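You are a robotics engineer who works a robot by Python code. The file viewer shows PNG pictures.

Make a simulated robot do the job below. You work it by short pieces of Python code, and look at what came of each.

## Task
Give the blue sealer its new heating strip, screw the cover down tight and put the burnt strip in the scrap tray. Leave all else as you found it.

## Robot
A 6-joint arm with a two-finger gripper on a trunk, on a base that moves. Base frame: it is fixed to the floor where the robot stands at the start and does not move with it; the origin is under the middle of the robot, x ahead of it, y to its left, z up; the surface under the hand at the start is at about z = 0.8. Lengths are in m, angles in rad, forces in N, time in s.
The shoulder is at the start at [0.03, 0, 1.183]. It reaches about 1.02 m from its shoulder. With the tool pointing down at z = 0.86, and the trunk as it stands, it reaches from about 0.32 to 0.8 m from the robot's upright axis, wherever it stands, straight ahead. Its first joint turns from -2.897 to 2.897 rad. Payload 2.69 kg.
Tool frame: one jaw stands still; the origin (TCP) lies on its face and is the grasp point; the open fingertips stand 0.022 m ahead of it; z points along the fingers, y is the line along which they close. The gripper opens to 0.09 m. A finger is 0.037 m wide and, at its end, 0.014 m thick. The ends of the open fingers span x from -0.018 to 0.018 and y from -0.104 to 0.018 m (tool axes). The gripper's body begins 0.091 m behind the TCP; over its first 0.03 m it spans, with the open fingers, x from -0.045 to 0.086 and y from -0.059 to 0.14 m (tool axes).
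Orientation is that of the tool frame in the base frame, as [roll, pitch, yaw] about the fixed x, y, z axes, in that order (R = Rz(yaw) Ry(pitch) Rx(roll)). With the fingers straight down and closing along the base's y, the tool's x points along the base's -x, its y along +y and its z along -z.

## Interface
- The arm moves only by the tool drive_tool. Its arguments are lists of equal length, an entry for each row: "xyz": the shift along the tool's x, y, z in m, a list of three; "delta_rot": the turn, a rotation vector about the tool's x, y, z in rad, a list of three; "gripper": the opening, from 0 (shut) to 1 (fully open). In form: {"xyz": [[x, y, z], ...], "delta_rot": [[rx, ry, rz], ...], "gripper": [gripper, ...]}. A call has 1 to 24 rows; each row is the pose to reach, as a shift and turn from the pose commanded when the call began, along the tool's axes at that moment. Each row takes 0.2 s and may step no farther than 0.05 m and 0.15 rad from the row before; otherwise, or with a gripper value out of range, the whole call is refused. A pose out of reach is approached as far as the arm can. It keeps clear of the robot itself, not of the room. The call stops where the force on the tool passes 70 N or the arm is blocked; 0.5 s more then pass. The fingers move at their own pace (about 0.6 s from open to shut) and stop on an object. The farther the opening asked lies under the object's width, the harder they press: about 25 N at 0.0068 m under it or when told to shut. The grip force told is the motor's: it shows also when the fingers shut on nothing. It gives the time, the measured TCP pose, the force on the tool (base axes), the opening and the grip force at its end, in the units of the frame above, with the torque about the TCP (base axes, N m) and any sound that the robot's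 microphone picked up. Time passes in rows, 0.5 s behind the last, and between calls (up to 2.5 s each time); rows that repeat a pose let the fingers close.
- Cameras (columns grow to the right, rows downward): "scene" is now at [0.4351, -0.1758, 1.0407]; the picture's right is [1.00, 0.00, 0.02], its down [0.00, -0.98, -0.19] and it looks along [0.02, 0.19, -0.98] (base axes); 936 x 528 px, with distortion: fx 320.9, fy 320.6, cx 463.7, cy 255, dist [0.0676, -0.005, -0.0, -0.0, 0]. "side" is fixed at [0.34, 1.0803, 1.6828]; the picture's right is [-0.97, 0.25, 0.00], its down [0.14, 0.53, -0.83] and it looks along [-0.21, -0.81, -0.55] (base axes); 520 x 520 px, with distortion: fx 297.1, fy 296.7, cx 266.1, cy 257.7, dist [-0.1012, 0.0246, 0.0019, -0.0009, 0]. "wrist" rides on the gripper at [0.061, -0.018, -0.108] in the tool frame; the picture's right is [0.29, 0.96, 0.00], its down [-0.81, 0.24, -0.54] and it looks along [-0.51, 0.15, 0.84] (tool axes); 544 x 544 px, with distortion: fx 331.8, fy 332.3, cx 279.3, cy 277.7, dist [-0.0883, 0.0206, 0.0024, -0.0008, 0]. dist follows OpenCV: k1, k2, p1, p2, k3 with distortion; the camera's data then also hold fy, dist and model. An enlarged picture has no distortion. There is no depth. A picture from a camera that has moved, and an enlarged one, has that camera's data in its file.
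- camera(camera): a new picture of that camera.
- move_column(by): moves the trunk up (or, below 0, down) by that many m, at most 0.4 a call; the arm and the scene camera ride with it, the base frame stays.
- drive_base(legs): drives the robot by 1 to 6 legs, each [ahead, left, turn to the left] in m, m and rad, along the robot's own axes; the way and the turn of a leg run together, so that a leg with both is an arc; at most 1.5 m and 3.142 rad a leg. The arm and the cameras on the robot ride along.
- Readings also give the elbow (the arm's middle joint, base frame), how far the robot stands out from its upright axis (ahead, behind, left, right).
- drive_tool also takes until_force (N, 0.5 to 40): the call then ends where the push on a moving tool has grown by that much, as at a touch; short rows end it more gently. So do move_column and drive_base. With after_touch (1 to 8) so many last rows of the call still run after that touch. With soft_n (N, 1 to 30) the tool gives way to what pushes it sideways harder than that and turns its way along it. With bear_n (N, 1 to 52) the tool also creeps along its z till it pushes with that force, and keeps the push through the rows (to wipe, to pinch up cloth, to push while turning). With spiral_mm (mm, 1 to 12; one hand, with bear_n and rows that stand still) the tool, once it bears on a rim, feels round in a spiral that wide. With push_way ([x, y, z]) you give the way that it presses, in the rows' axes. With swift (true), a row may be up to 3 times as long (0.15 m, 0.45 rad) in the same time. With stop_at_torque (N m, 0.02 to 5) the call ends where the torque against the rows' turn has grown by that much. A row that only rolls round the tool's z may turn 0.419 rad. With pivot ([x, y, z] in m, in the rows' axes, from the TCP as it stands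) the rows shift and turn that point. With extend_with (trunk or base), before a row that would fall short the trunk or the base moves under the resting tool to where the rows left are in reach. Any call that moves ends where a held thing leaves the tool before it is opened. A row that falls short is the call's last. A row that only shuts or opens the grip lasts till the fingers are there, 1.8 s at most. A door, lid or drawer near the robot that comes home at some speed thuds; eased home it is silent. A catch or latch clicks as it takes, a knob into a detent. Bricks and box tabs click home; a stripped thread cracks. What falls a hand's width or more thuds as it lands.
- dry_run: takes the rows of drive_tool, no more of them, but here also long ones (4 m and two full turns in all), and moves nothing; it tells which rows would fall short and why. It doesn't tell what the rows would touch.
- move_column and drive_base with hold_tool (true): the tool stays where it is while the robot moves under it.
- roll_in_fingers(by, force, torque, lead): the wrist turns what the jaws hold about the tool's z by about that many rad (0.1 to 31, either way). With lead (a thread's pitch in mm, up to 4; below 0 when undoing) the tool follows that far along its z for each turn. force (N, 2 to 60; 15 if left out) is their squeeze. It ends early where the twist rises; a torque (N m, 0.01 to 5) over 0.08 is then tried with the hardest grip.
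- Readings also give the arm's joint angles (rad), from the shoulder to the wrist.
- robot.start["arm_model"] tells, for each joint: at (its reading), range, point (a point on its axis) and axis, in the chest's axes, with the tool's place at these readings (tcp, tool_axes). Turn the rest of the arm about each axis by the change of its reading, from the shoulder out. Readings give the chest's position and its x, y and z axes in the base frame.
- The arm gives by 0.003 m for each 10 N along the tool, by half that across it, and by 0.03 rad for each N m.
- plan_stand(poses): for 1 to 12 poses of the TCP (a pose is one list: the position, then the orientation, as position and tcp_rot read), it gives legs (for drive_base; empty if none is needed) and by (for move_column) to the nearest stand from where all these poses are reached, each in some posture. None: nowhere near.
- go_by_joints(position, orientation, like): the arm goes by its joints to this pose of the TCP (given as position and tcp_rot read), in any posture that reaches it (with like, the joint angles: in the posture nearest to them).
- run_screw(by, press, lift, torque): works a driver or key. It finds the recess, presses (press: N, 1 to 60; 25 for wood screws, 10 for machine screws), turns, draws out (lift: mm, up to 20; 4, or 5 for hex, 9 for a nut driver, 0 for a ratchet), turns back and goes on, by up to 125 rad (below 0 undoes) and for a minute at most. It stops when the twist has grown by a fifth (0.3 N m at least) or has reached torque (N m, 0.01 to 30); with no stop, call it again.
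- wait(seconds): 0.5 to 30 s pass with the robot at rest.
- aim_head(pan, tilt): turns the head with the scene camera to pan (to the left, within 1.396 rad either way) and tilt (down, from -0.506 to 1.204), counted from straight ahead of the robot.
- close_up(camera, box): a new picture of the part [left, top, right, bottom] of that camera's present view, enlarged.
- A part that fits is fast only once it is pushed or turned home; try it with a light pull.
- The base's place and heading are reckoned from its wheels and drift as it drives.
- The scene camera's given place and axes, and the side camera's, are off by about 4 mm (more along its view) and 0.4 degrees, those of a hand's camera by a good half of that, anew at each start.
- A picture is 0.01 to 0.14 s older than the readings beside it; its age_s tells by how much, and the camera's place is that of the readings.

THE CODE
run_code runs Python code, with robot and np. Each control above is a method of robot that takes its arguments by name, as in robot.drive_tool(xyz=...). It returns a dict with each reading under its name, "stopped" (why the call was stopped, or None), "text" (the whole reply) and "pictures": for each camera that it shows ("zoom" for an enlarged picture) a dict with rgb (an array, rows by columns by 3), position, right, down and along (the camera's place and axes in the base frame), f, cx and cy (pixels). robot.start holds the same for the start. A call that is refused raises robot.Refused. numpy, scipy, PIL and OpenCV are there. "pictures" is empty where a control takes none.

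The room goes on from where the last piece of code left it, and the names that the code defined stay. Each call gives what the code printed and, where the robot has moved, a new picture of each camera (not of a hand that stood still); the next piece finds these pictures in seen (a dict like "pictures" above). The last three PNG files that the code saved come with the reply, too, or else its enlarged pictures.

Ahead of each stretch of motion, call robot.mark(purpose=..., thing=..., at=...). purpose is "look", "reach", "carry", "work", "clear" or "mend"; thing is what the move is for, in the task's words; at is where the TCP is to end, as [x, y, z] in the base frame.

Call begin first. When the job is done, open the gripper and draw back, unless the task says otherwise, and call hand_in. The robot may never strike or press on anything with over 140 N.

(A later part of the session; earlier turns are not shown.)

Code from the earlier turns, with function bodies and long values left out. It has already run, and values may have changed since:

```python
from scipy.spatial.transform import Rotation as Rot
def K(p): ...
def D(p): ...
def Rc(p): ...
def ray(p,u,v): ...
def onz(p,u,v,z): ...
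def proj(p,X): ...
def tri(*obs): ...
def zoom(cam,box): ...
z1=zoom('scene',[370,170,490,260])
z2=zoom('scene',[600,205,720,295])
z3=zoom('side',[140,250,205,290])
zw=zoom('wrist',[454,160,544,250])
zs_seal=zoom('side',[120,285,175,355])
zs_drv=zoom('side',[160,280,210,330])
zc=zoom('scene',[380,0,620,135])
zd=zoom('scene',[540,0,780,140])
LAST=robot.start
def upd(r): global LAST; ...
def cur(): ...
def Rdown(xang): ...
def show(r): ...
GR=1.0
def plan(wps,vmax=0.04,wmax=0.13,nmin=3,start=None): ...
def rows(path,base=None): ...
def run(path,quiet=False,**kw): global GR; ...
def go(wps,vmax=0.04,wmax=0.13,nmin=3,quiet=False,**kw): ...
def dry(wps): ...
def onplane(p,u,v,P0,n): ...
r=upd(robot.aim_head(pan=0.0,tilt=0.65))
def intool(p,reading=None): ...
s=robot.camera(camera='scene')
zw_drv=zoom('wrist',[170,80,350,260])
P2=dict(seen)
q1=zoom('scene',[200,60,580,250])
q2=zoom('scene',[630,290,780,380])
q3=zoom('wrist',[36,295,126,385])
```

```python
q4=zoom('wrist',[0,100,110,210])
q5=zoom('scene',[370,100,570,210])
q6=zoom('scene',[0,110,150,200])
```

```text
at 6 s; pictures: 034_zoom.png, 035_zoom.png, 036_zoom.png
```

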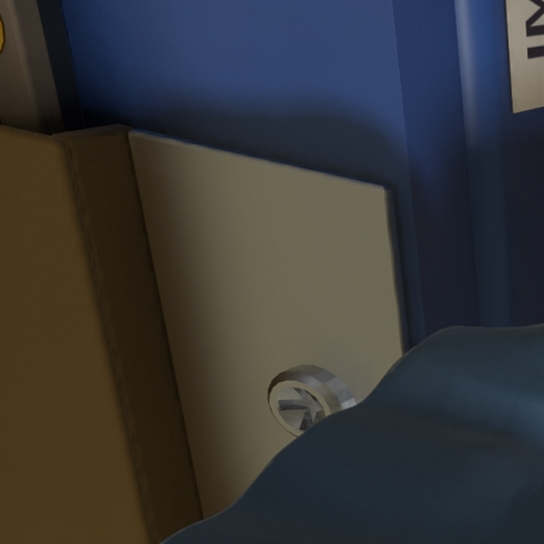

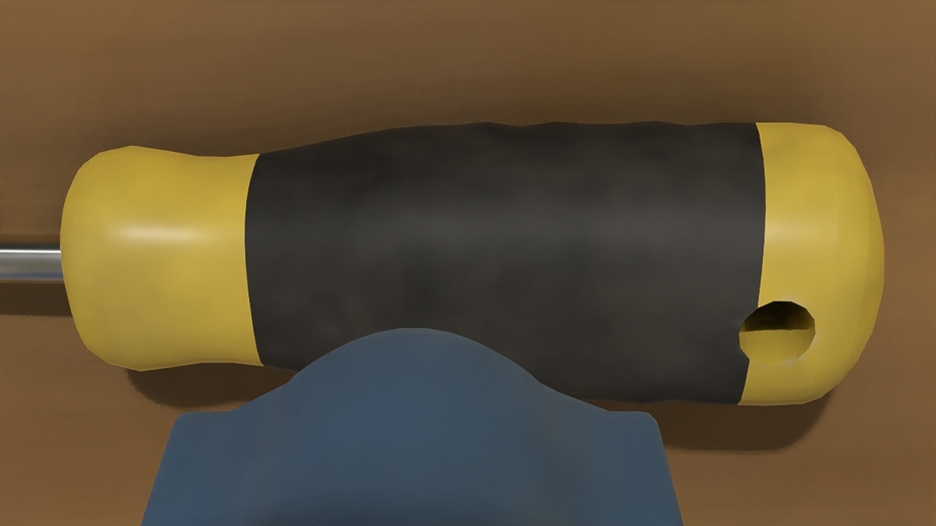

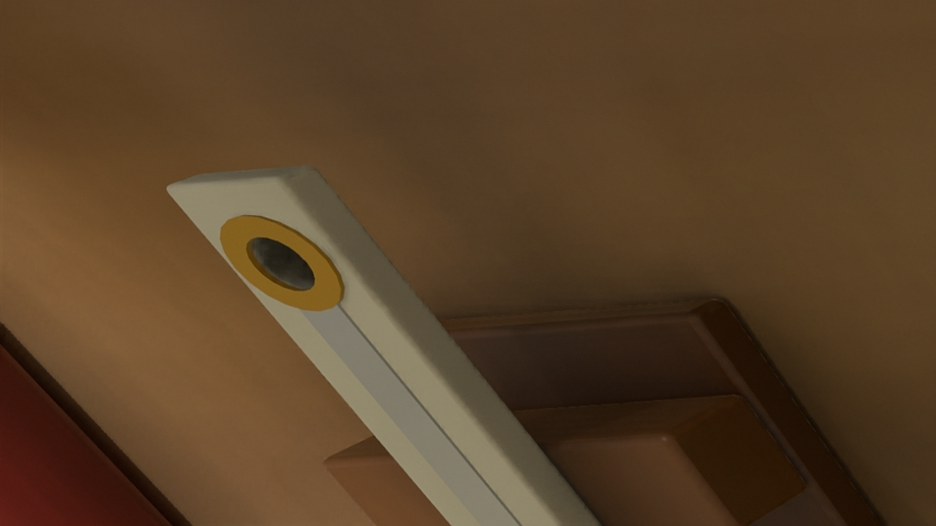

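```python
from scipy.optimize import least_squares
OBS=[]  # name, cam, pic, u, v, sigma(px)
def ob(n,cam,p,u,v,s=1.5): OBS.append((n,cam,{k:x for k,x in p.items() if k!='rgb'},u,v,s))
CAL={k:np.zeros(6) for k in('scene','wrist','side')}
def fix(p,cam,cal=None):
    e=(CAL if cal is None else cal)[cam];R=Rc(p);R2=R@Rot.from_rotvec(e[3:]).as_matrix()
    q=dict(p);q['position']=p['position']+R@e[:3];q['right'],q['down'],q['along']=R2.T;return q
PT={}
def solve(verbose=True):
    global CAL
    names=[n for n in dict.fromkeys(o[0] for o in OBS) if sum(o[0]==n for o in OBS)>1]
    O=[o for o in OBS if o[0] in names]
    X0=[tri(*[(o[2],o[3],o[4]) for o in O if o[0]==n])[0] for n in names]
    cams=list(CAL);sg={'scene':[.003,.003,.005,.005,.005,.005],'side':[.003,.003,.005,.005,.005,.005],'wrist':[.0015,.0015,.003,.003,.003,.003]}
    pre=[]
    for n,cam,p,u,v,s in O:
        R=Rc(p);d=R.T@ray(p,u,v)[1];pre.append((names.index(n),cams.index(cam),np.array(p['position']),R,d,np.hypot(s/p['f'],0.0006 if cam!='side' else 0)))
    def res(x):
        out=[];E=[Rot.from_rotvec(x[6*i+3:6*i+6]).as_matrix() for i in range(3)]
        for ni,ci,pos,R,d,s in pre:
            c=E[ci].T@(R.T@(x[18+3*ni:21+3*ni]-pos)-x[6*ci:6*ci+3]);out+=list((c/np.linalg.norm(c)-d)/s)
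        for i,cn in enumerate(cams): out+=list(x[6*i:6*i+6]/sg[cn])
        return np.array(out)
    so=least_squares(res,np.r_[np.zeros(18),np.ravel(X0)],x_scale=1e-3,loss='soft_l1',f_scale=2)
    CAL={cn:so.x[6*i:6*i+6] for i,cn in enumerate(cams)}
    C=np.sqrt(np.diag(np.linalg.inv(so.jac.T@so.jac)));rr=res(so.x)
    for i,n in enumerate(names):
        PT[n]=so.x[18+3*i:21+3*i]
        if verbose: print(n,PT[n],'+-',(C[18+3*i:21+3*i]*1000).round(1),[round(float(np.linalg.norm(rr[3*j:3*j+3])),1) for j,o in enumerate(O) if o[0]==n])
    print(CAL)
ob('eyeA','scene',z1,294.5,264);ob('eyeA','side',z3,416,314);ob('eyeA','wrist',zw,440,257);ob('eyeA','scene',q6,281,263)
ob('eyeB','scene',z2,600,272);ob('eyeB','scene',P2['scene'],231,362,1)
ob('stripc1','scene',z1,239,212);ob('stripc1','wrist',zw,509,222);ob('stripc1','scene',q6,283,176)
ob('stripc2','scene',z1,223,302);ob('stripc2','wrist',zw,446,189);ob('stripc2','scene',q6,167,188)
ob('s2','scene',q2,370.5,214.5);ob('s2','wrist',q3,270.5,274);ob('s2','side',zs_seal,281,322)
ob('s1','wrist',q4,301,409);ob('s1','side',zs_seal,325,160)
ob('f2','scene',q2,649,106);ob('f2','wrist',q3,388,406);ob('f2','side',zs_seal,294,368)
ob('f1','wrist',q4,385,187);ob('f1','side',zs_seal,355,130)
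ob('fi2','scene',q2,551,275);ob('fi2','wrist',q3,178,376)
ob('rt2','scene',q2,604,352);ob('rt2','wrist',q3,134,432,2.5)
ob('c2','scene',q2,919,67);ob('c2','wrist',q3,422,525);ob('c2','side',zs_seal,289,413)
ob('c1','scene',q2,620,493);ob('c1','side',zs_seal,118,428)
ob('c0','scene',zd,205,248);ob('c0','side',z3,199,380)
ob('e2','scene',q2,655.5,381.5);ob('e2','side',zs_seal,206,378)
ob('dtip','scene',zc,193,468);ob('dtip','scene',q1,43,254);ob('dtip','side',zs_drv,310,108,2.5)
ob('dblk','scene',zc,210,393,2.5);ob('dblk','scene',q1,98,255);ob('dblk','side',zs_drv,305.5,124,2.5)
solve()
```

```text
eyeA [ 0.3956 -0.1056  0.822 ] +- [1.4 1.  2.1] [0.3, 0.8, 0.5, 0.2]
eyeB [ 0.5905 -0.1312  0.8218] +- [2.4 1.1 2.5] [0.1, 0.4]
stripc1 [ 0.3885 -0.0987  0.821 ] +- [1.4 1.  2.1] [0.4, 0.4, 0.3]
stripc2 [ 0.3871 -0.1104  0.8211] +- [1.4 1.  2.1] [0.7, 0.9, 0.4]
s2 [0.5631 0.242  0.867 ] +- [1.6 1.6 1.7] [0.8, 0.9, 0.4]
s1 [0.5474 0.124  0.8675] +- [1.6 1.4 2.1] [0.0, 0.0]
f2 [0.5562 0.2712 0.8625] +- [1.6 1.7 1.7] [0.2, 0.2, 0.3]
f1 [0.533  0.0981 0.8636] +- [1.6 1.3 2.3] [0.1, 0.2]
fi2 [0.5837 0.2672 0.8631] +- [2.  1.9 1.9] [0.1, 0.1]
rt2 [0.5833 0.2664 0.8741] +- [2.1 1.9 1.9] [0.3, 0.5]
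c2 [0.5576 0.2992 0.8609] +- [1.6 1.8 1.7] [0.6, 0.7, 0.6]
c1 [0.6364 0.2886 0.8614] +- [1.9 1.8 1.7] [0.2, 0.4]
c0 [ 0.5159 -0.0215  0.8596] +- [1.8 1.3 2.1] [0.1, 0.2]
e2 [0.5949 0.2764 0.8714] +- [1.8 1.7 1.7] [0.2, 0.5]
dtip [ 0.4131 -0.0249  0.8071] +- [1.5 0.9 2.2] [0.1, 0.1, 0.2]
dblk [ 0.4159 -0.0097  0.8096] +- [1.5 1.  2.2] [1.0, 0.5, 0.8]
{'scene': array([ 0.0013,  0.0011, -0.0001, -0.0011, -0.0044,  0.0009]), 'wrist': array([ 0.0005, -0.0002, -0.0003, -0.0006,  0.0001,  0.0002]), 'side': array([ 0.0002,  0.0003, -0.0006,  0.0014,  0.0007, -0.0008])}
at 6 s; pictures: none, as the robot has not moved
```

```python
def plane(p,a,b):
    o,d1=ray(p,*a);_,d2=ray(p,*b);n=np.cross(d1,d2);n/=np.linalg.norm(n);return n,n@o
def line_from(pls):
    N=np.array([p[0] for p in pls]);b=np.array([p[1] for p in pls]);d=np.linalg.svd(N)[2][-1]
    return N,b,d
def closest(P,d,p,u,v):
    o,e=ray(p,u,v);s,t=np.linalg.lstsq(np.stack([d,-e],1),o-P,rcond=None)[0];return s,np.linalg.norm(P+s*d-o-t*e)
Q1=fix(q1,'scene');W1=fix(zw_drv,'wrist');SD=fix(zs_drv,'side')
pl=[plane(Q1,(43,254),(812,260)),plane(W1,(325,0),(217,446)),plane(SD,(310,108),(229,398))]
N,b,d=line_from(pl);d=d*np.sign(-d[1]);P=np.linalg.lstsq(np.vstack([N,d]),np.r_[b,d@PT['dtip']],rcond=None)[0]
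print(P,d,N@P-b,np.degrees(np.arcsin(d[2])),np.degrees(np.arctan2(d[1],d[0])))
for uv in [(43,254),(98,243),(98,265),(440,252),(440,270),(478,197),(478,318),(545,201),(620,187),(690,184),(814,184),(808,336),(850,185),(883,260)]: print(uv,np.round(closest(P,d,Q1,*uv),4))
for uv in [(153,433),(282,460),(226,173),(336,206),(188,280),(325,300)]: print('w',uv,np.round(closest(P,d,W1,*uv),4))
for uv in [(186,395),(273,402)]: print('s',uv,np.round(closest(P,d,SD,*uv),4))
DT,DD=P,d
W=fix(P2['wrist'],'wrist');SS=fix(P2['scene'],'scene')
e1=zoom('wrist',[300,0,450,260]);
print([onz(W,u,v,0.8) for u,v in [(405,0),(363,133),(322,255),(240,505)]])
```

```text
[ 0.4144 -0.0249  0.8032] [-0.1919 -0.9792 -0.0666] [-0.0001 -0.      0.0001] -3.819962216317453 -101.088774575488
(43, 254) [0.0034 0.0001]
(98, 243) [-0.012   0.0027]
(98, 265) [-0.0109  0.0027]
(440, 252) [-0.1004  0.0014]
(440, 270) [-0.1001  0.0029]
(478, 197) [-0.1108  0.0141]
(478, 318) [-0.1094  0.0144]
(545, 201) [-0.1271  0.0133]
(620, 187) [-0.1452  0.0165]
(690, 184) [-0.1617  0.0172]
(814, 184) [-0.1904  0.0174]
(808, 336) [-0.1915  0.0174]
(850, 185) [-0.1987  0.0172]
(883, 260) [-0.2081  0.0006]
w (153, 433) [-0.1942  0.0162]
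w (282, 460) [-0.1924  0.0168]
w (226, 173) [-0.1309  0.0122]
w (336, 206) [-0.1308  0.0132]
w (188, 280) [-0.1556  0.0155]
w (325, 300) [-0.1512  0.0165]
s (186, 395) [-0.1952  0.0169]
s (273, 402) [-0.1887  0.0166]
[array([0.3611, 0.0171, 0.8   ]), array([0.3712, 0.0946, 0.8   ]), array([0.3851, 0.1917, 0.8   ]), array([0.444 , 0.6555, 0.8   ])]
at 6 s; pictures: 037_zoom.png
```

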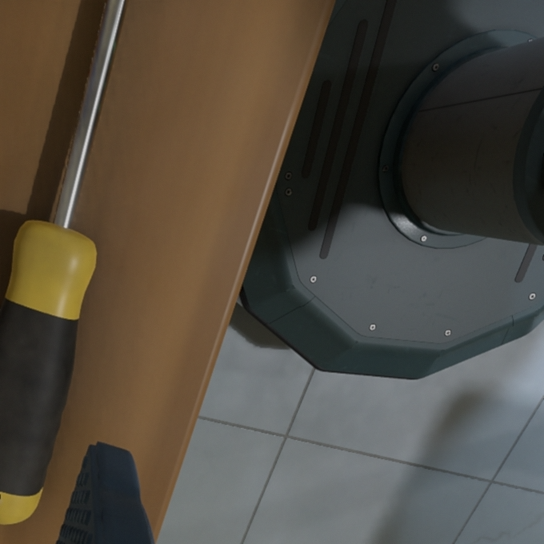

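```python
AM=robot.start['arm_model']
def fk(q,full=False):
    T=np.eye(4);pts=[]
    for i in range(7):
        ax=np.array(AM['axis'][i]);pt=np.array(AM['point'][i]);pts.append((T@np.r_[pt,1])[:3])
        if np.linalg.norm(ax)<.5: continue
        Ri=Rot.from_rotvec(ax/np.linalg.norm(ax)*(q[i]-AM['at'][i])).as_matrix();Ti=np.eye(4);Ti[:3,:3]=Ri;Ti[:3,3]=pt-Ri@pt;T=T@Ti
    C=np.array(LAST['chest axes']).T;c=np.array(LAST['chest position'])
    p=c+C@(T@np.r_[AM['tcp'],1])[:3];R=C@T[:3,:3]@np.array(AM['tool_axes']).T
    return (p,R,[c+C@x for x in pts]) if full else (p,R)
def ik(p,R,q0):
    idx=[0,1,3,4,5,6]
    def f(x):
        q=np.zeros(7);q[idx]=x;a,B=fk(q);return np.r_[a-p,0.3*Rot.from_matrix(B@R.T).as_rotvec()]
    s=least_squares(f,np.array(q0)[idx]);q=np.zeros(7);q[idx]=s.x;return q
def sim(path,q=None,every=3):
    q=np.array(LAST['joint angles']) if q is None else q;m=0
    for i,(p,R,g) in enumerate(path):
        q2=ik(p,R,q);m=max(m,np.abs(q2-q).max());q=q2
        if i%every==0 or i==len(path)-1:
            pts=fk(q,True)[2];print(i,p.round(3),q.round(2),'wrist',pts[5].round(3),'elbow',pts[3].round(2))
    print('max joint step',round(m,3));return q
print(fk(LAST['joint angles'])[0],LAST['position'])
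def Rtilt(head,alpha):
    # tool z along heading, alpha deg below level, tool x upward
    return Rdown(head)@Rot.from_euler('y',90-alpha,degrees=True).as_matrix()
print(Rtilt(-15,3.8))
HD0=-101.1;RH=0.017
G0=DT+DD*(-0.163);Rg=Rdown(HD0);TG=G0+Rg[:,1]*(RH+0.0007);TG[2]=0.826
HD1=-15.;d1=np.array([np.cos(np.radians(HD1)),np.sin(np.radians(HD1)),0])
edge=lambda y:0.3851+0.131*(y-0.1917)
E1=np.array([edge(0.385),0.385,0.8]);G1=E1-d1*0.005;R1=Rdown(HD1);T1=G1+R1[:,1]*RH;T1[2]=0.826
print(TG,T1,'tip',G1+d1*0.166)
Rh=Rtilt(HD1,3.8);TH=G1-d1*0.018+Rh[:,1]*RH;TH[2]=0.819
q=sim(plan([(TG,Rg),(TG+[0,0,.07],Rg),(T1+[0,0,.07],R1),(T1,R1)]),every=8)
q=sim(plan([(T1+[0,0,.05],R1),(T1-d1*0.07+[0,0,.06],Rtilt(HD1,50)),(TH-Rh[:,2]*0.075,Rh),(TH,Rh)],start=(T1,R1)),q,every=2)
dry([(T1+[0,0,.05],R1),(T1-d1*0.07+[0,0,.06],Rtilt(HD1,50)),(TH-Rh[:,2]*0.075,Rh),(TH,Rh),(TH+[0,0,.1],Rh),([.55,.24,1.06],R1)])
```

```text
[0.4236 0.1273 0.9329] [0.4266, 0.1266, 0.9324]
[[ 0.064  -0.2588  0.9638]
 [-0.0172 -0.9659 -0.2583]
 [ 0.9978  0.     -0.0663]]
[0.4284 0.1381 0.826 ] [0.4012 0.3699 0.826 ] tip [0.5659 0.3433 0.8   ]
0 [0.427 0.13  0.898] [-0.31  0.64  0.    2.22 -0.01  0.28 -1.05] wrist [0.426 0.13  1.136] elbow [0.29 0.09 1.48]
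8 [0.424 0.175 0.896] [-0.41  0.66  0.    2.18  0.01  0.31 -1.35] wrist [0.424 0.175 1.134] elbow [0.29 0.12 1.48]
16 [0.403 0.356 0.896] [-0.76  0.76  0.    1.91  0.    0.47 -1.9 ] wrist [0.403 0.356 1.134] elbow [0.25 0.21 1.45]
21 [0.401 0.37  0.826] [-0.78  0.92  0.    1.84  0.    0.38 -2.1 ] wrist [0.401 0.37  1.064] elbow [0.28 0.25 1.4 ]
max joint step 0.121
0 [0.401 0.37  0.85 ] [-0.78  0.86  0.    1.86  0.    0.42 -2.1 ] wrist [0.401 0.37  1.088] elbow [0.27 0.24 1.41]
2 [0.395 0.372 0.88 ] [-0.85  0.78  0.    1.94 -0.36  0.38 -1.7 ] wrist [0.361 0.381 1.116] elbow [0.24 0.24 1.44]
4 [0.365 0.379 0.884] [-1.02  0.77  0.    2.04 -1.07  0.43 -0.85] wrist [0.277 0.403 1.104] elbow [0.19 0.27 1.45]
6 [0.337 0.387 0.886] [-1.19  0.82  0.    2.07 -1.36  0.65 -0.42] wrist [0.2   0.424 1.077] elbow [0.15 0.3  1.43]
8 [0.326 0.39  0.878] [-1.31  0.93  0.    2.04 -1.44  0.9  -0.22] wrist [0.148 0.438 1.029] elbow [0.12 0.34 1.39]
10 [0.317 0.392 0.855] [-1.4   1.11  0.    1.94 -1.45  1.14 -0.09] wrist [0.109 0.448 0.956] elbow [0.1  0.38 1.33]
12 [0.312 0.394 0.831] [-1.45  1.31  0.    1.8  -1.43  1.38 -0.04] wrist [0.087 0.454 0.876] elbow [0.08 0.4  1.25]
14 [0.336 0.387 0.821] [-1.4   1.4   0.    1.72 -1.48  1.51 -0.02] wrist [0.106 0.449 0.837] elbow [0.1  0.4  1.21]
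16 [0.384 0.375 0.819] [-1.29  1.41  0.    1.72 -1.59  1.5  -0.01] wrist [0.154 0.436 0.835] elbow [0.14 0.39 1.21]
max joint step 0.449
every row is in reach
at 6 s; pictures: scene, wrist, side
```

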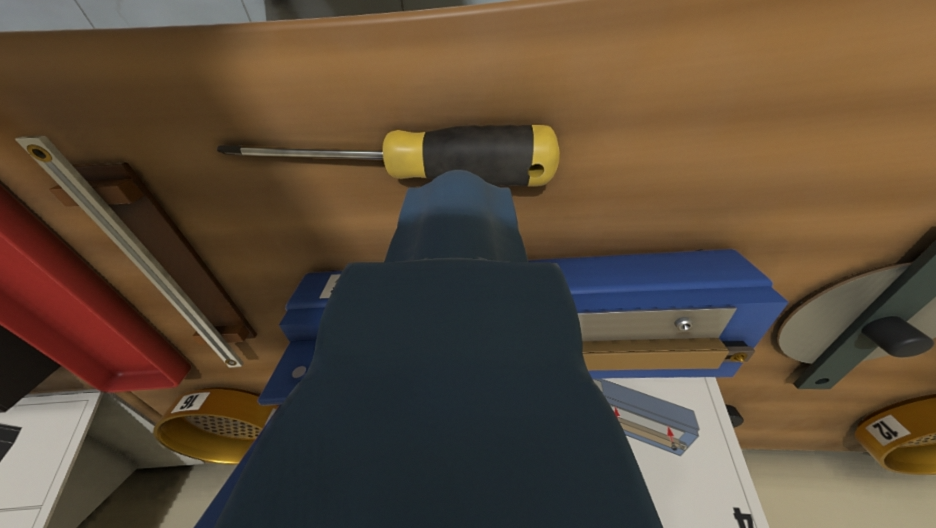

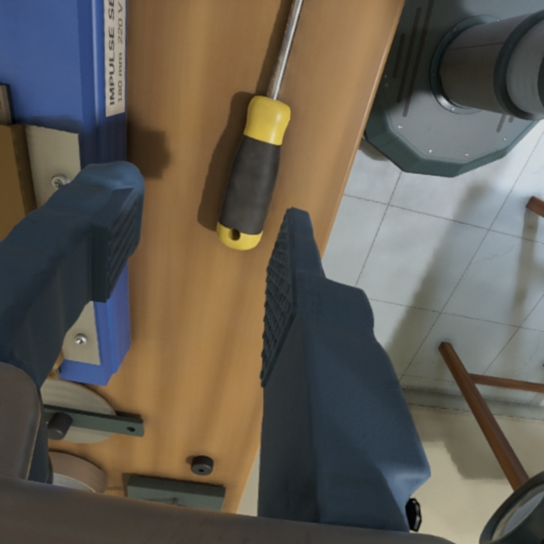

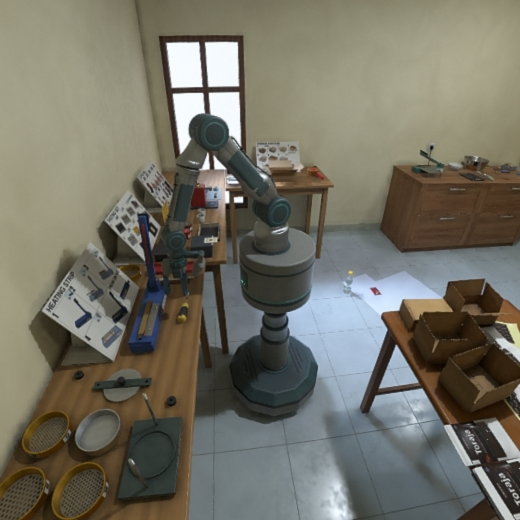

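```python
def grip(g,n=1,quiet=False):
    global GR
    r=upd(robot.drive_tool(xyz=[[0,0,0]]*n,delta_rot=[[0,0,0]]*n,gripper=[g]*n));GR=g
    if not quiet: show(r)
    return r
robot.mark(purpose='reach',thing='screwdriver',at=TG.tolist())
r=go([(TG+Rg[:,1]*0.005+[0,0,.035],Rg,0.56),(TG+Rg[:,1]*0.0003,Rg,0.54)],vmax=0.025)
r=grip(0.0)
```

```text
{'clock': 7.1, 'position': [0.4277, 0.1382, 0.824], 'tcp_rot': [3.14, 0.0, -1.764], 'ft_force': [0.0, -0.2, 0.9], 'torque': [0.01, 0.01, 0.02], 'gripper_width': 0.0497, 'grip_force': 0.0, 'joint angles': [-0.333, 0.827, 0.0, 2.173, 0.007, 0.143, -1.052], 'stopped': None}
  > joints allow a turn about the tool's z of: [4.014, -1.92]
{'clock': 8.1, 'position': [0.4272, 0.1378, 0.8237], 'tcp_rot': [3.138, -0.002, -1.764], 'ft_force': [-0.8, -1.4, 0.6], 'torque': [0.0, -0.03, 0.0], 'gripper_width': 0.0315, 'grip_force': 25.5, 'joint angles': [-0.333, 0.827, 0.0, 2.173, 0.009, 0.145, -1.054], 'stopped': None}
  > mean force: [0.12, 0.13, -0.16]
  > joints allow a turn about the tool's z of: [4.014, -1.92]
at 8 s; pictures: scene, wrist, side
```

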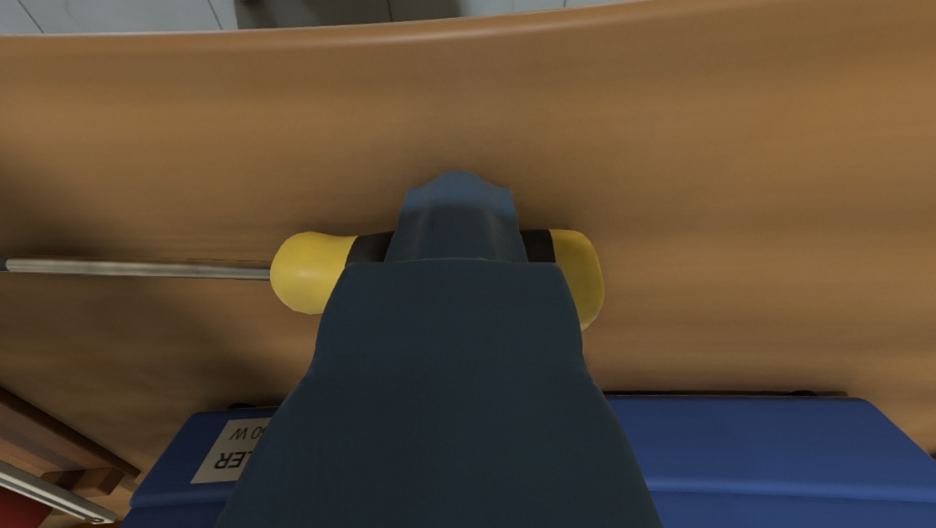

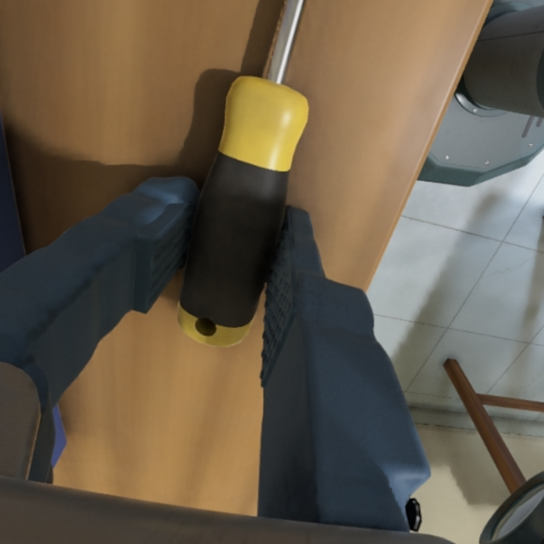

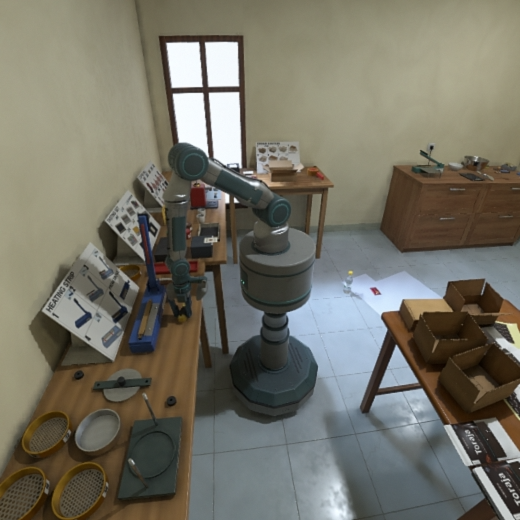

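```python
CMD=None
def run(path,quiet=False,rel=False,**kw):
    """rel: rows are taken from the measured pose (corrects standing error); else from the tracked commanded pose"""
    global GR,CMD
    if CMD is None: CMD=cur()
    base=cur() if rel else CMD
    for i in range(0,len(path),24):
        seg=path[i:i+24];rw=rows(seg,base)
        r=upd(robot.drive_tool(**rw,**kw));GR=seg[-1][2];base=seg[-1][:2]
        CMD=(CMD[0]+CMD[1]@np.array(rw['xyz'][-1]),CMD[1]@Rot.from_rotvec(rw['delta_rot'][-1]).as_matrix())
        if r['stopped'] or 'bear_n' in kw or 'soft_n' in kw:
            CMD=None
            if r['stopped']: break
    if not quiet or r['stopped']: show(r)
    return r
def go(wps,vmax=0.04,wmax=0.13,nmin=3,quiet=False,rel=False,**kw):
    st=cur() if (rel or CMD is None) else CMD
    return run(plan(wps,vmax,wmax,nmin,start=st),quiet=quiet,rel=rel,**kw)
ZG=LAST['position'][2]
robot.mark(purpose='carry',thing='screwdriver',at=[T1[0],T1[1],ZG])
p,_=cur()
r=go([(p+[0,0.005,.05],Rg),([0.418,0.21,0.91],Rdown(-78)),([T1[0],T1[1]-0.02,0.905],Rdown(-20)),([T1[0],T1[1],0.875],R1),([T1[0],T1[1],ZG+0.012],R1)])
```

```text
{'clock': 11.7, 'position': [0.3996, 0.3715, 0.8352], 'tcp_rot': [-3.141, 0.002, -0.264], 'ft_force': [-1.4, -0.5, -1.6], 'torque': [-0.02, 0.07, -0.02], 'gripper_width': 0.0315, 'grip_force': 24.8, 'joint angles': [-0.787, 0.89, 0.0, 1.861, 0.009, 0.387, -2.098], 'stopped': None}
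  > joints allow a turn about the tool's z of: [5.061, -0.873]
at 12 s; pictures: scene, wrist, side
```

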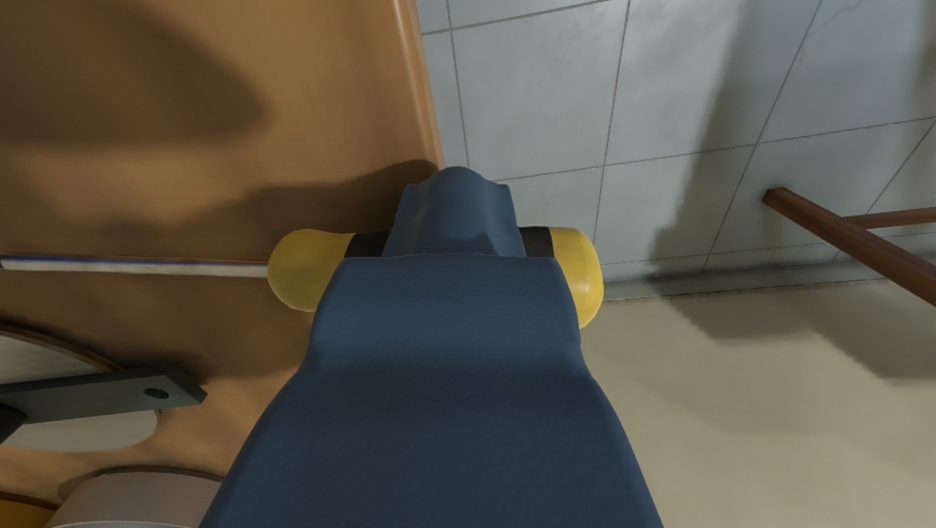

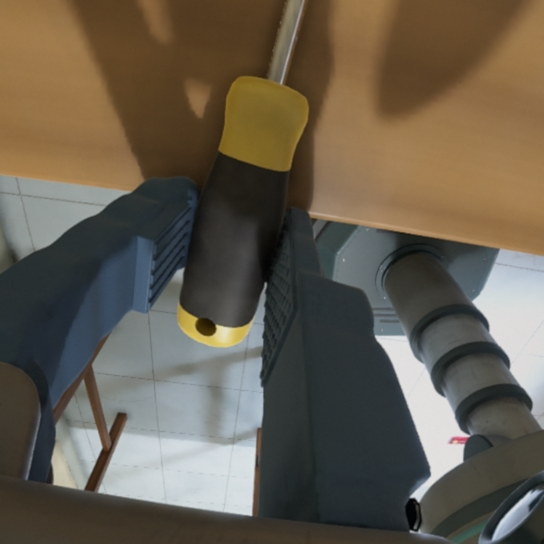

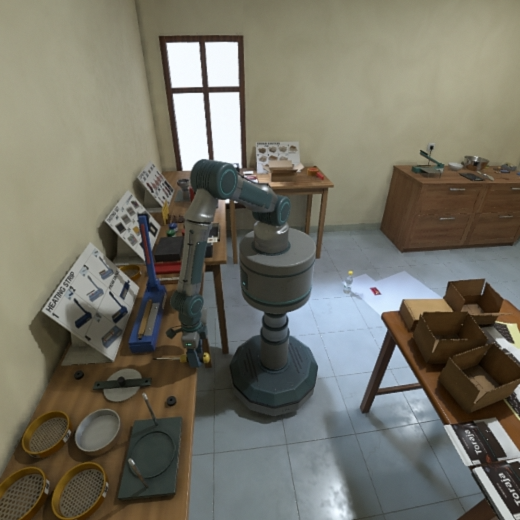

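```python
P3=dict(seen);p0,R0=cur()
print(LAST['head pan, tilt'],intool(P3['scene']),intool(P3['wrist'])[0])
SS=fix(P3['scene'],'scene');W=fix(P3['wrist'],'wrist')
for X in [onz(SS,416,0,.798),onz(SS,444,167,.798),onz(W,0,175,.799),onz(W,131,191,.799),onz(W,312,218,.799),onz(W,543,256,.799)]: print(X,R0.T@(X-p0),X[0]-edge(X[1]))
A=p0+R0@[0,-0.016,0.006];dd=R0@np.array([1,0,0.066]);dd/=np.linalg.norm(dd)
print('butt',closest(A,dd,SS,603,285),'front',closest(A,dd,SS,267,270))
```

```text
[0.0, 0.648] (array([-0.0004,  0.0555, -0.0751]), array([[-1.    ,  0.0007, -0.0006],
       [-0.0002, -0.797 , -0.604 ],
       [-0.0009, -0.604 ,  0.797 ]])) [ 0.0609 -0.0187 -0.1084]
[0.3961 0.3154 0.798 ] [0.0114 0.0551 0.0371] -0.005163131520703301
[0.4028 0.3612 0.798 ] [0.0059 0.0091 0.0372] -0.004468953541226894
[0.4235 0.4995 0.799 ] [-0.0102 -0.1298  0.0363] -0.001877013307776454
[0.4159 0.4391 0.799 ] [-0.0018 -0.0695  0.0362] -0.001583483982587952
[0.4045 0.3563 0.799 ] [0.0088 0.0134 0.0362] -0.0021234770108743417
[0.3887 0.2331 0.799 ] [0.0257 0.1365 0.0361] -0.0017879218768427352
butt (np.float64(-0.046538841575578874), np.float64(0.001208017593082646)) front (np.float64(0.0656528435550854), np.float64(0.0008729137032974274))
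at 12 s; pictures: none, as the robot has not moved
```

```python
p0,R0=cur()
r=go([([p0[0]+0.001,p0[1],ZG-0.003],R1)],vmax=0.003,rel=True,until_force=2.5)
robot.mark(purpose='clear',thing='screwdriver',at=LAST['position'])
p0,R0=cur()
r=run([(p0,R0,0.031/.09),(p0+R0[:,1]*0.0005,R0,0.0345/.09),(p0+R0[:,1]*0.0015,R0,0.038/.09),(p0+R0[:,1]*0.003,R0,0.042/.09),(p0+R0[:,1]*0.004,R0,0.042/.09)],rel=True)
```

```text
{'clock': 14.0, 'position': [0.3983, 0.3699, 0.8237], 'tcp_rot': [-3.141, -0.005, -0.254], 'ft_force': [-0.6, -0.5, -0.3], 'torque': [0.03, 0.02, 0.03], 'gripper_width': 0.0315, 'grip_force': 25.1, 'joint angles': [-0.789, 0.918, 0.0, 1.854, -0.012, 0.365, -2.086], 'stopped': "stopped in row 7: the force on the tool changed by as much as was asked; the commanded pose now lies on the row's line, as far along as the tool got"}
  > joints allow a turn about the tool's z of: [5.061, -0.873]
  > stopped in row 7: the force on the tool changed by as much as was asked; the commanded pose now lies on the row's line, as far along as the tool got
{'clock': 15.4, 'position': [0.3995, 0.366, 0.8213], 'tcp_rot': [-3.138, -0.002, -0.254], 'ft_force': [0.8, 0.8, -0.3], 'torque': [-0.03, -0.03, 0.02], 'gripper_width': 0.0416, 'grip_force': 0.2, 'joint angles': [-0.782, 0.915, 0.0, 1.866, 0.003, 0.354, -2.107], 'stopped': None}
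  > joints allow a turn about the tool's z of: [5.061, -0.873]
at 15 s; pictures: scene, wrist, side
```

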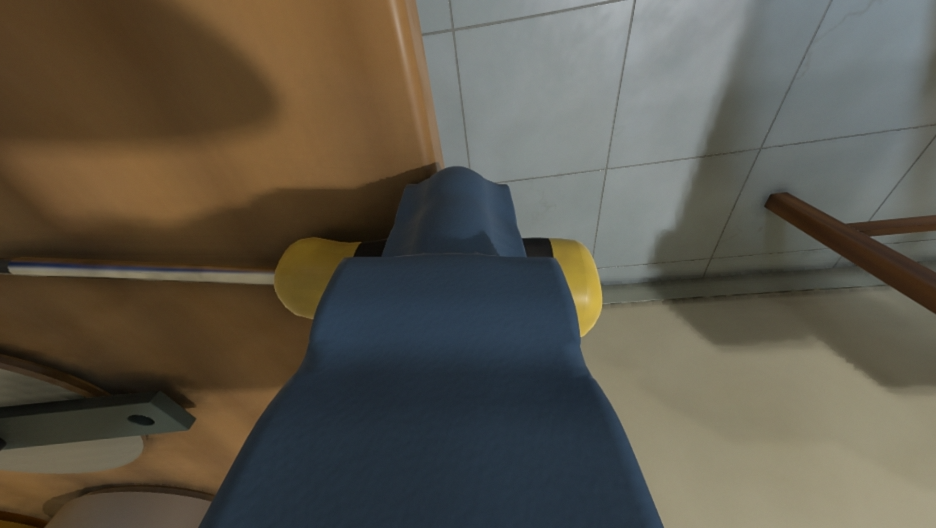

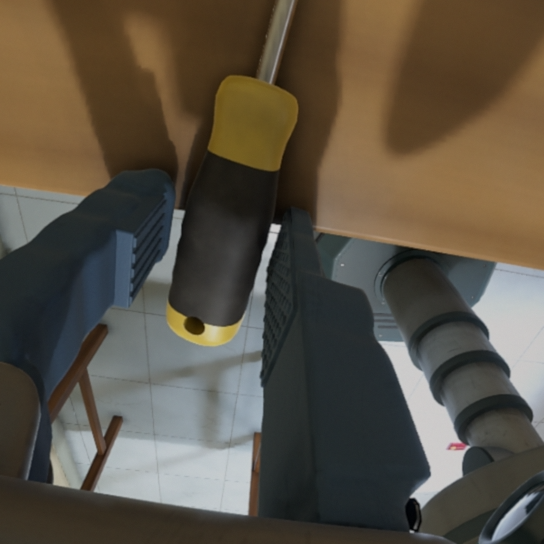

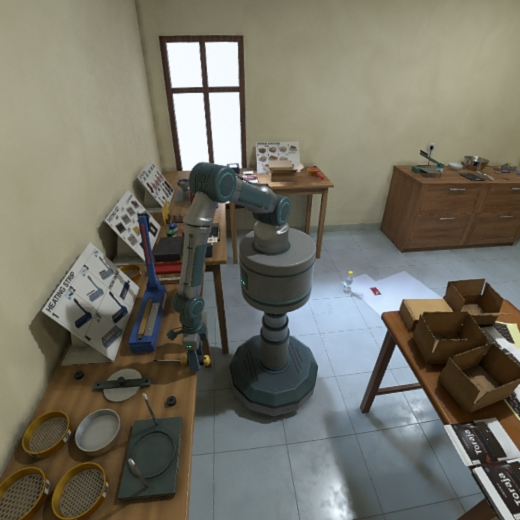

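```python
p0,R0=cur()
HD1=-14.6;d1=np.array([np.cos(np.radians(HD1)),np.sin(np.radians(HD1)),0]);R1=Rdown(HD1);Rh=Rtilt(HD1,3.8)
TH=np.array([0.3995,0.3700,0.819])-d1*0.018
y1=R1[:,1]
robot.mark(purpose='reach',thing='screwdriver',at=TH.tolist())
r=go([(TH+y1*0.006-d1*0.008+[0,0,.016],Rtilt(HD1,70),0.53),(TH+y1*0.006-d1*0.022+[0,0,.012],Rtilt(HD1,35),0.53),(TH+y1*0.006-Rh[:,2]*0.022,Rh,0.53)],wmax=0.10)
```

```text
{'clock': 19.3, 'position': [0.3612, 0.3745, 0.8195], 'tcp_rot': [3.108, -1.499, -0.226], 'ft_force': [-0.3, -0.2, 0.0], 'torque': [-0.01, 0.0, -0.02], 'gripper_width': 0.0482, 'grip_force': 0.1, 'joint angles': [-1.342, 1.398, 0.0, 1.749, -1.539, 1.499, 0.005], 'stopped': None}
  > joints allow a turn about the tool's z of: [2.967, -2.967]
at 19 s; pictures: scene, wrist, side
```

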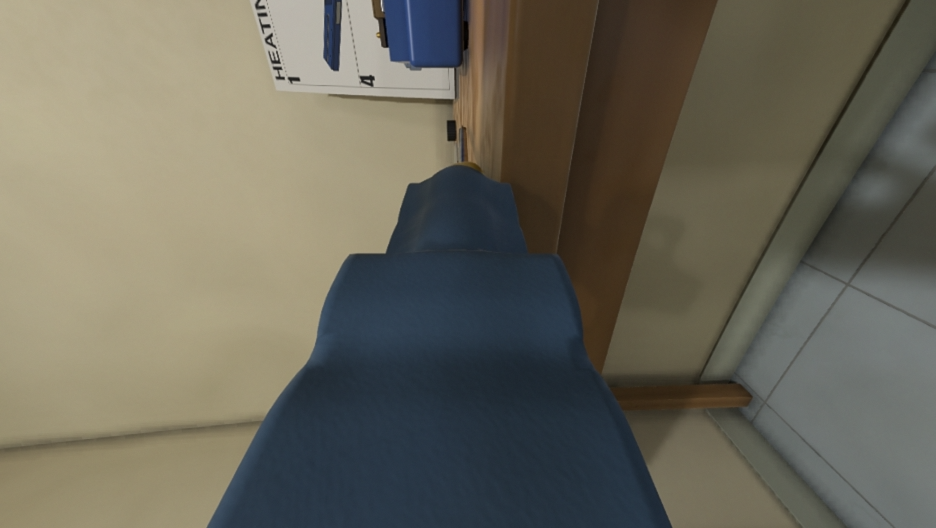

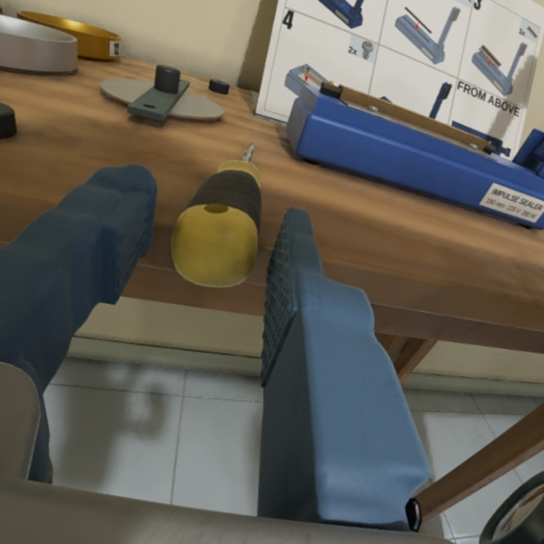

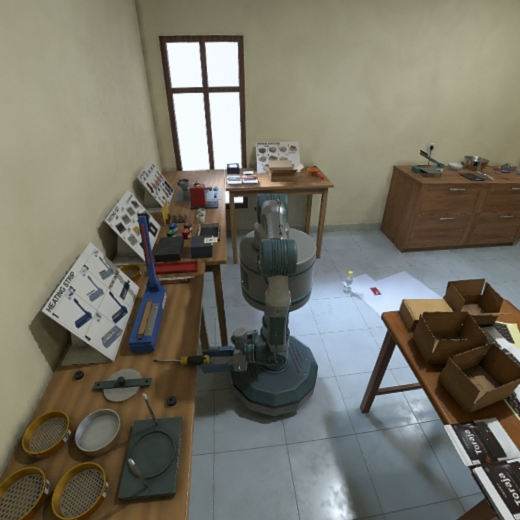

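```python
robot.mark(purpose='look',thing='screwdriver',at=LAST['position'])
r=upd(robot.aim_head(pan=0.0,tilt=0.25))
h1=zoom('scene',[330,250,600,410]);h2=zoom('wrist',[140,125,320,305]);h3=zoom('side',[145,315,245,405])
print(LAST['head pan, tilt'],intool(h1))
```

```text
[0.0, 0.251] (array([-0.    ,  0.0923, -0.0684]), array([[-1.    , -0.0004,  0.0017],
       [ 0.    , -0.9681, -0.2507],
       [ 0.0017, -0.2507,  0.9681]]))
at 21 s; pictures: scene, wrist, side, 051_zoom.png, 052_zoom.png, 053_zoom.png
```

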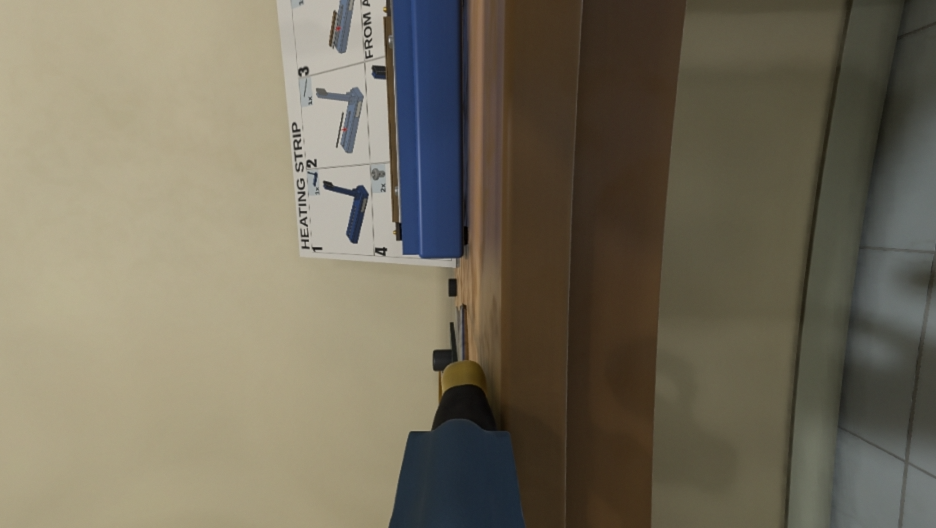

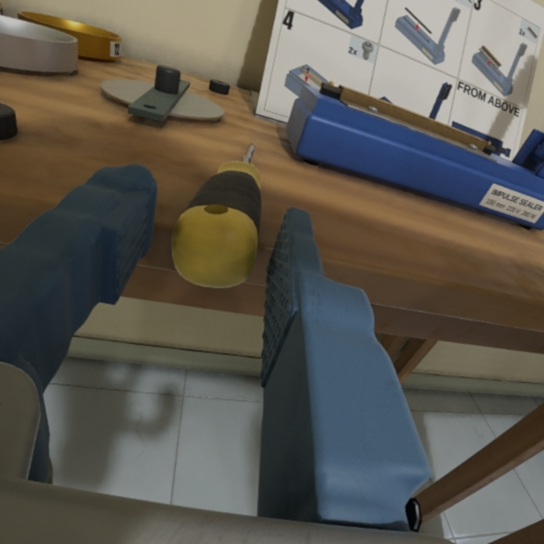

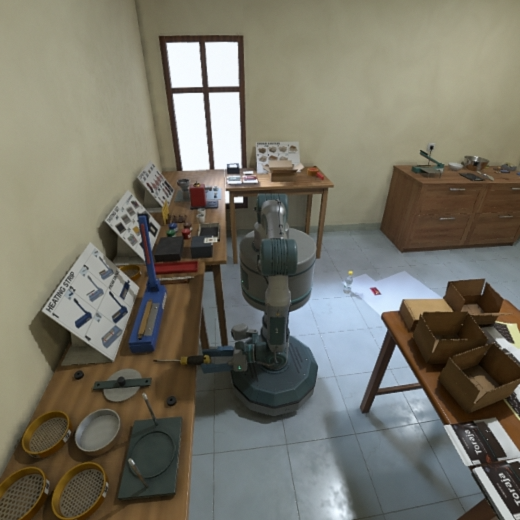

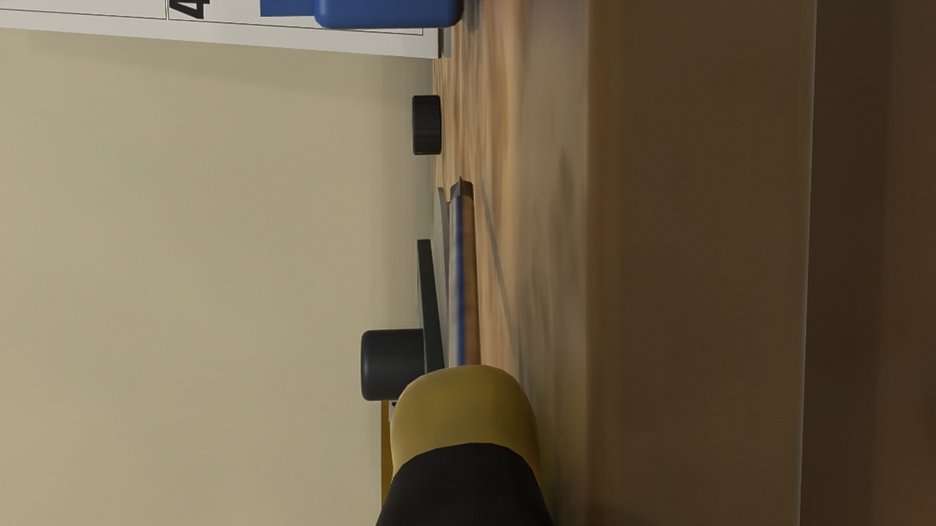

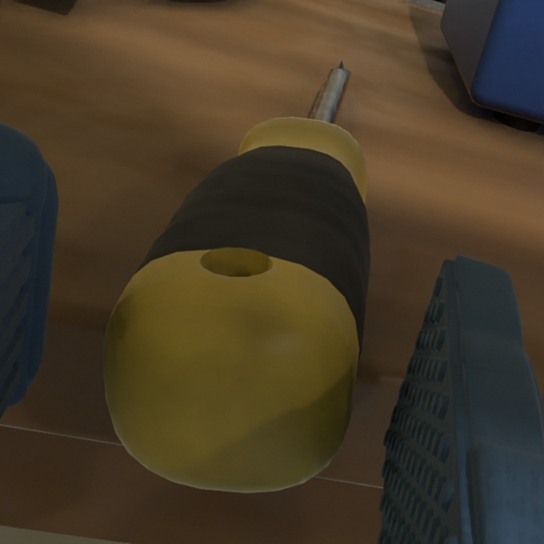

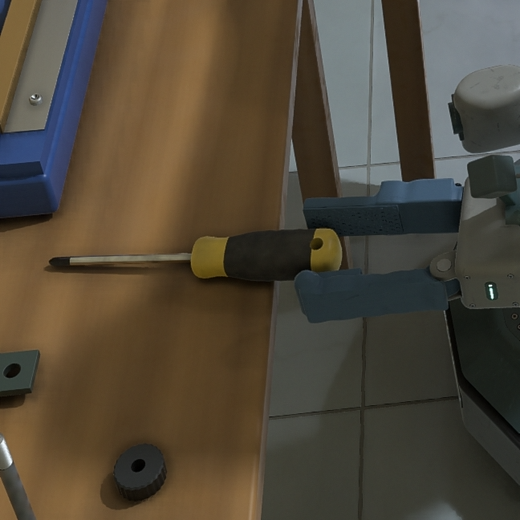

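```python
P4=dict(seen);p0,R0=cur()
def toolpic(p,cam,reading=None):
    q=fix(p,cam);rd=LAST if reading is None else reading
    p0=np.array(rd['position']);R0=Rot.from_euler('xyz',rd['tcp_rot']).as_matrix()
    q['position']=R0.T@(q['position']-p0)
    for k in('right','down','along'): q[k]=R0.T@q[k]
    return q
H1=toolpic(h1,'scene');H2=toolpic(h2,'wrist');H3=toolpic(h3,'side')
print('tip',tri((H1,461,177),(H2,342,61),(H3,49,262)))
ey=np.array([0,1.,0])
for uv in [(461.5,190),(464.5,364),(464.5,425),(465,524)]: print(onplane(H1,*uv,[0,-0.022,0],ey))
h4=zoom('scene',[385,400,535,485]);H4=toolpic(h4,'scene')
h5=zoom('scene',[330,165,480,250])
h6=zoom('scene',[320,0,470,85])
print('butt',onplane(H3,341,249,[0,0,0],np.array([1.,0,0])))
```

```text
tip (array([ 0.0027, -0.0239,  0.2006]), [0.0015, 0.0015, 0.0019])
[ 0.0009 -0.022   0.1878]
[-0.0003 -0.022   0.1083]
[-0.0003 -0.022   0.0899]
[-0.0005 -0.022   0.0662]
butt [ 0.     -0.019  -0.0038]
at 21 s; pictures: 055_zoom.png, 056_zoom.png, 057_zoom.png
```

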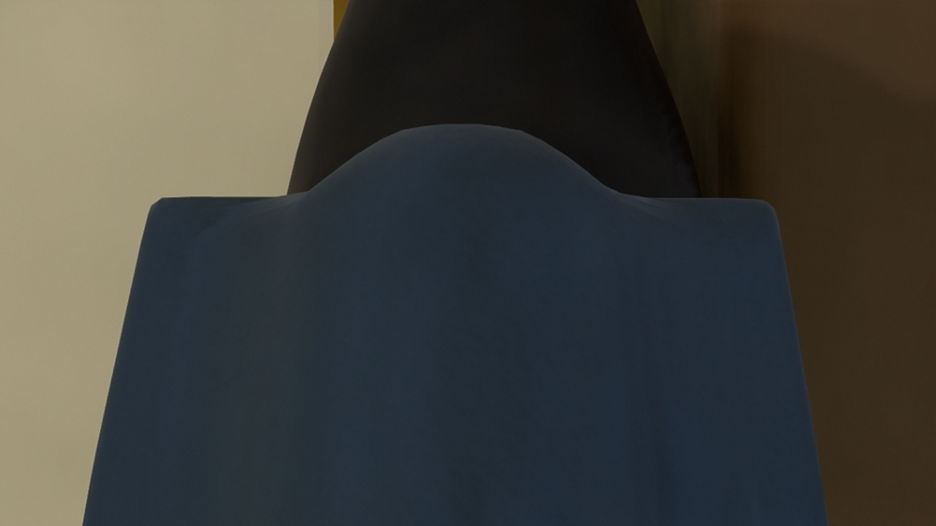

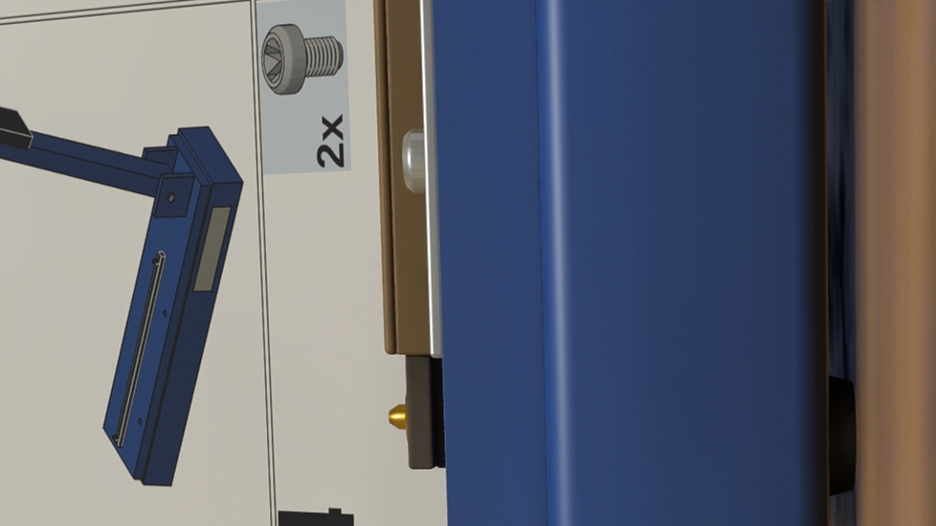

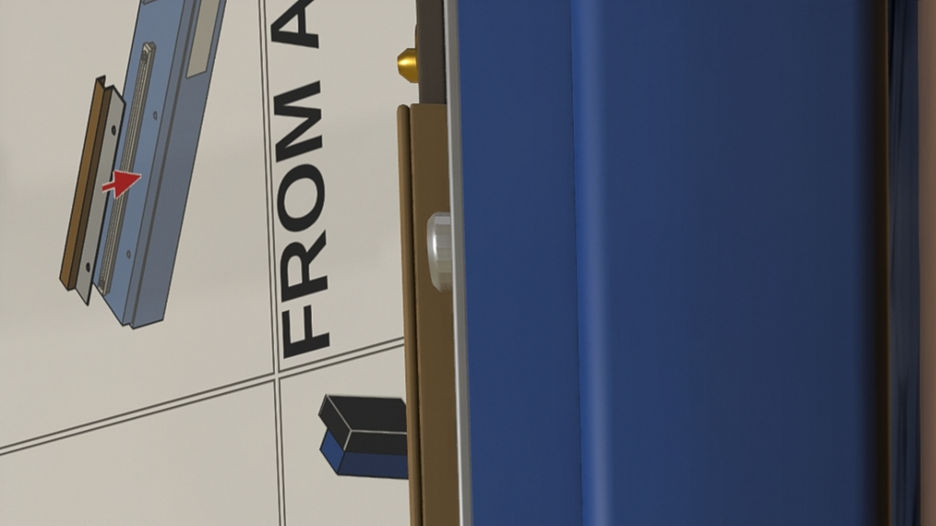

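```python
ez=np.array([0,0,1.])
for uv in [(151,205),(776,207),(463,125)]: print(onplane(H4,*uv,[0,0,0.022],ez))
print(onplane(H4,493,192,[0,-0.022,0],ey),onplane(H4,493,0,[0,-0.022,0],ey))
print(H4['position'])
ob('pin2','scene',h5,388,416);ob('pin2','scene',q2,672,406,2)
ob('f2','scene',h5,430,356,2);ob('rt2','scene',h5,385,352,2)
ob('dtip2','scene',h1,461,177,2);ob('dtip2','wrist',h2,342,61,3);ob('dtip2','side',h3,50,262,2)
ob('s2','side',h3,35,98);ob('f2','side',h3,44,130);ob('c2','side',h3,41,162)
solve()
H1=toolpic(h1,'scene');H4=toolpic(h4,'scene')
for uv in [(461.5,190),(464.5,364),(464.5,425),(465,524)]: print(onplane(H1,*uv,[0,-0.022,0],ey))
for uv in [(151,205),(776,207),(463,125)]: print(onplane(H4,*uv,[0,0,0.022],ez))
```

```text
[0.0176 0.0064 0.022 ]
[-0.0159  0.0064  0.022 ]
[0.0008 0.0116 0.022 ]
[-0.0006 -0.022   0.0537] [-0.0005 -0.022   0.0741]
[-0.0013  0.0912 -0.0687]
eyeA [ 0.3958 -0.1052  0.8217] +- [0.7 0.7 1.5] [0.3, 0.8, 0.5, 0.3]
eyeB [ 0.5906 -0.1306  0.8218] +- [1.1 0.8 1.9] [0.1, 0.2]
stripc1 [ 0.3886 -0.0983  0.8208] +- [0.7 0.7 1.5] [0.4, 0.4, 0.3]
stripc2 [ 0.3872 -0.11    0.8209] +- [0.7 0.8 1.5] [0.7, 0.9, 0.4]
s2 [0.5642 0.243  0.8656] +- [1.3 0.6 1. ] [0.8, 1.0, 0.2, 0.5]
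s1 [0.5482 0.1242 0.8661] +- [1.2 0.6 1.4] [0.0, 0.1]
f2 [0.5572 0.2725 0.861 ] +- [1.2 0.5 0.8] [0.3, 0.3, 0.3, 0.1, 0.3]
f1 [0.5337 0.0982 0.8621] +- [1.2 0.6 1.6] [0.1, 0.3]
fi2 [0.585  0.2685 0.8616] +- [1.6 1.  1.2] [0.1, 0.1]
rt2 [0.5857 0.2687 0.8717] +- [1.3 0.6 0.9] [0.7, 1.0, 0.3]
c2 [0.5585 0.3005 0.8594] +- [1.3 0.7 1. ] [0.6, 0.9, 0.7, 0.3]
c1 [0.6375 0.2899 0.8602] +- [1.6 0.8 1.1] [0.2, 0.4]
c0 [ 0.5161 -0.0206  0.8591] +- [0.9 0.9 1.5] [0.0, 0.1]
e2 [0.5958 0.2776 0.8702] +- [1.5 0.7 1. ] [0.2, 0.5]
dtip [ 0.4132 -0.0245  0.8068] +- [0.8 0.7 1.5] [0.2, 0.3, 0.6]
dblk [ 0.4159 -0.0094  0.8093] +- [0.9 0.7 1.6] [1.1, 0.6, 0.6]
pin2 [0.5966 0.2779 0.873 ] +- [1.5 0.6 0.9] [0.1, 0.1]
dtip2 [0.5618 0.3457 0.8064] +- [2.1 0.9 0.9] [0.8, 1.8, 1.0]
{'scene': array([ 0.0013,  0.0005,  0.0002, -0.0021, -0.0036, -0.0002]), 'wrist': array([ 0.0004, -0.0004, -0.0002, -0.0013,  0.0005,  0.0015]), 'side': array([ 0.0003,  0.0014, -0.0057,  0.0021,  0.0014, -0.0015])}
[ 0.0007 -0.022   0.1888]
[-0.0005 -0.022   0.1091]
[-0.0006 -0.022   0.0908]
[-0.0007 -0.022   0.067 ]
[0.0174 0.0071 0.022 ]
[-0.016   0.0071  0.022 ]
[0.0007 0.0123 0.022 ]
at 21 s; pictures: none, as the robot has not moved
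```

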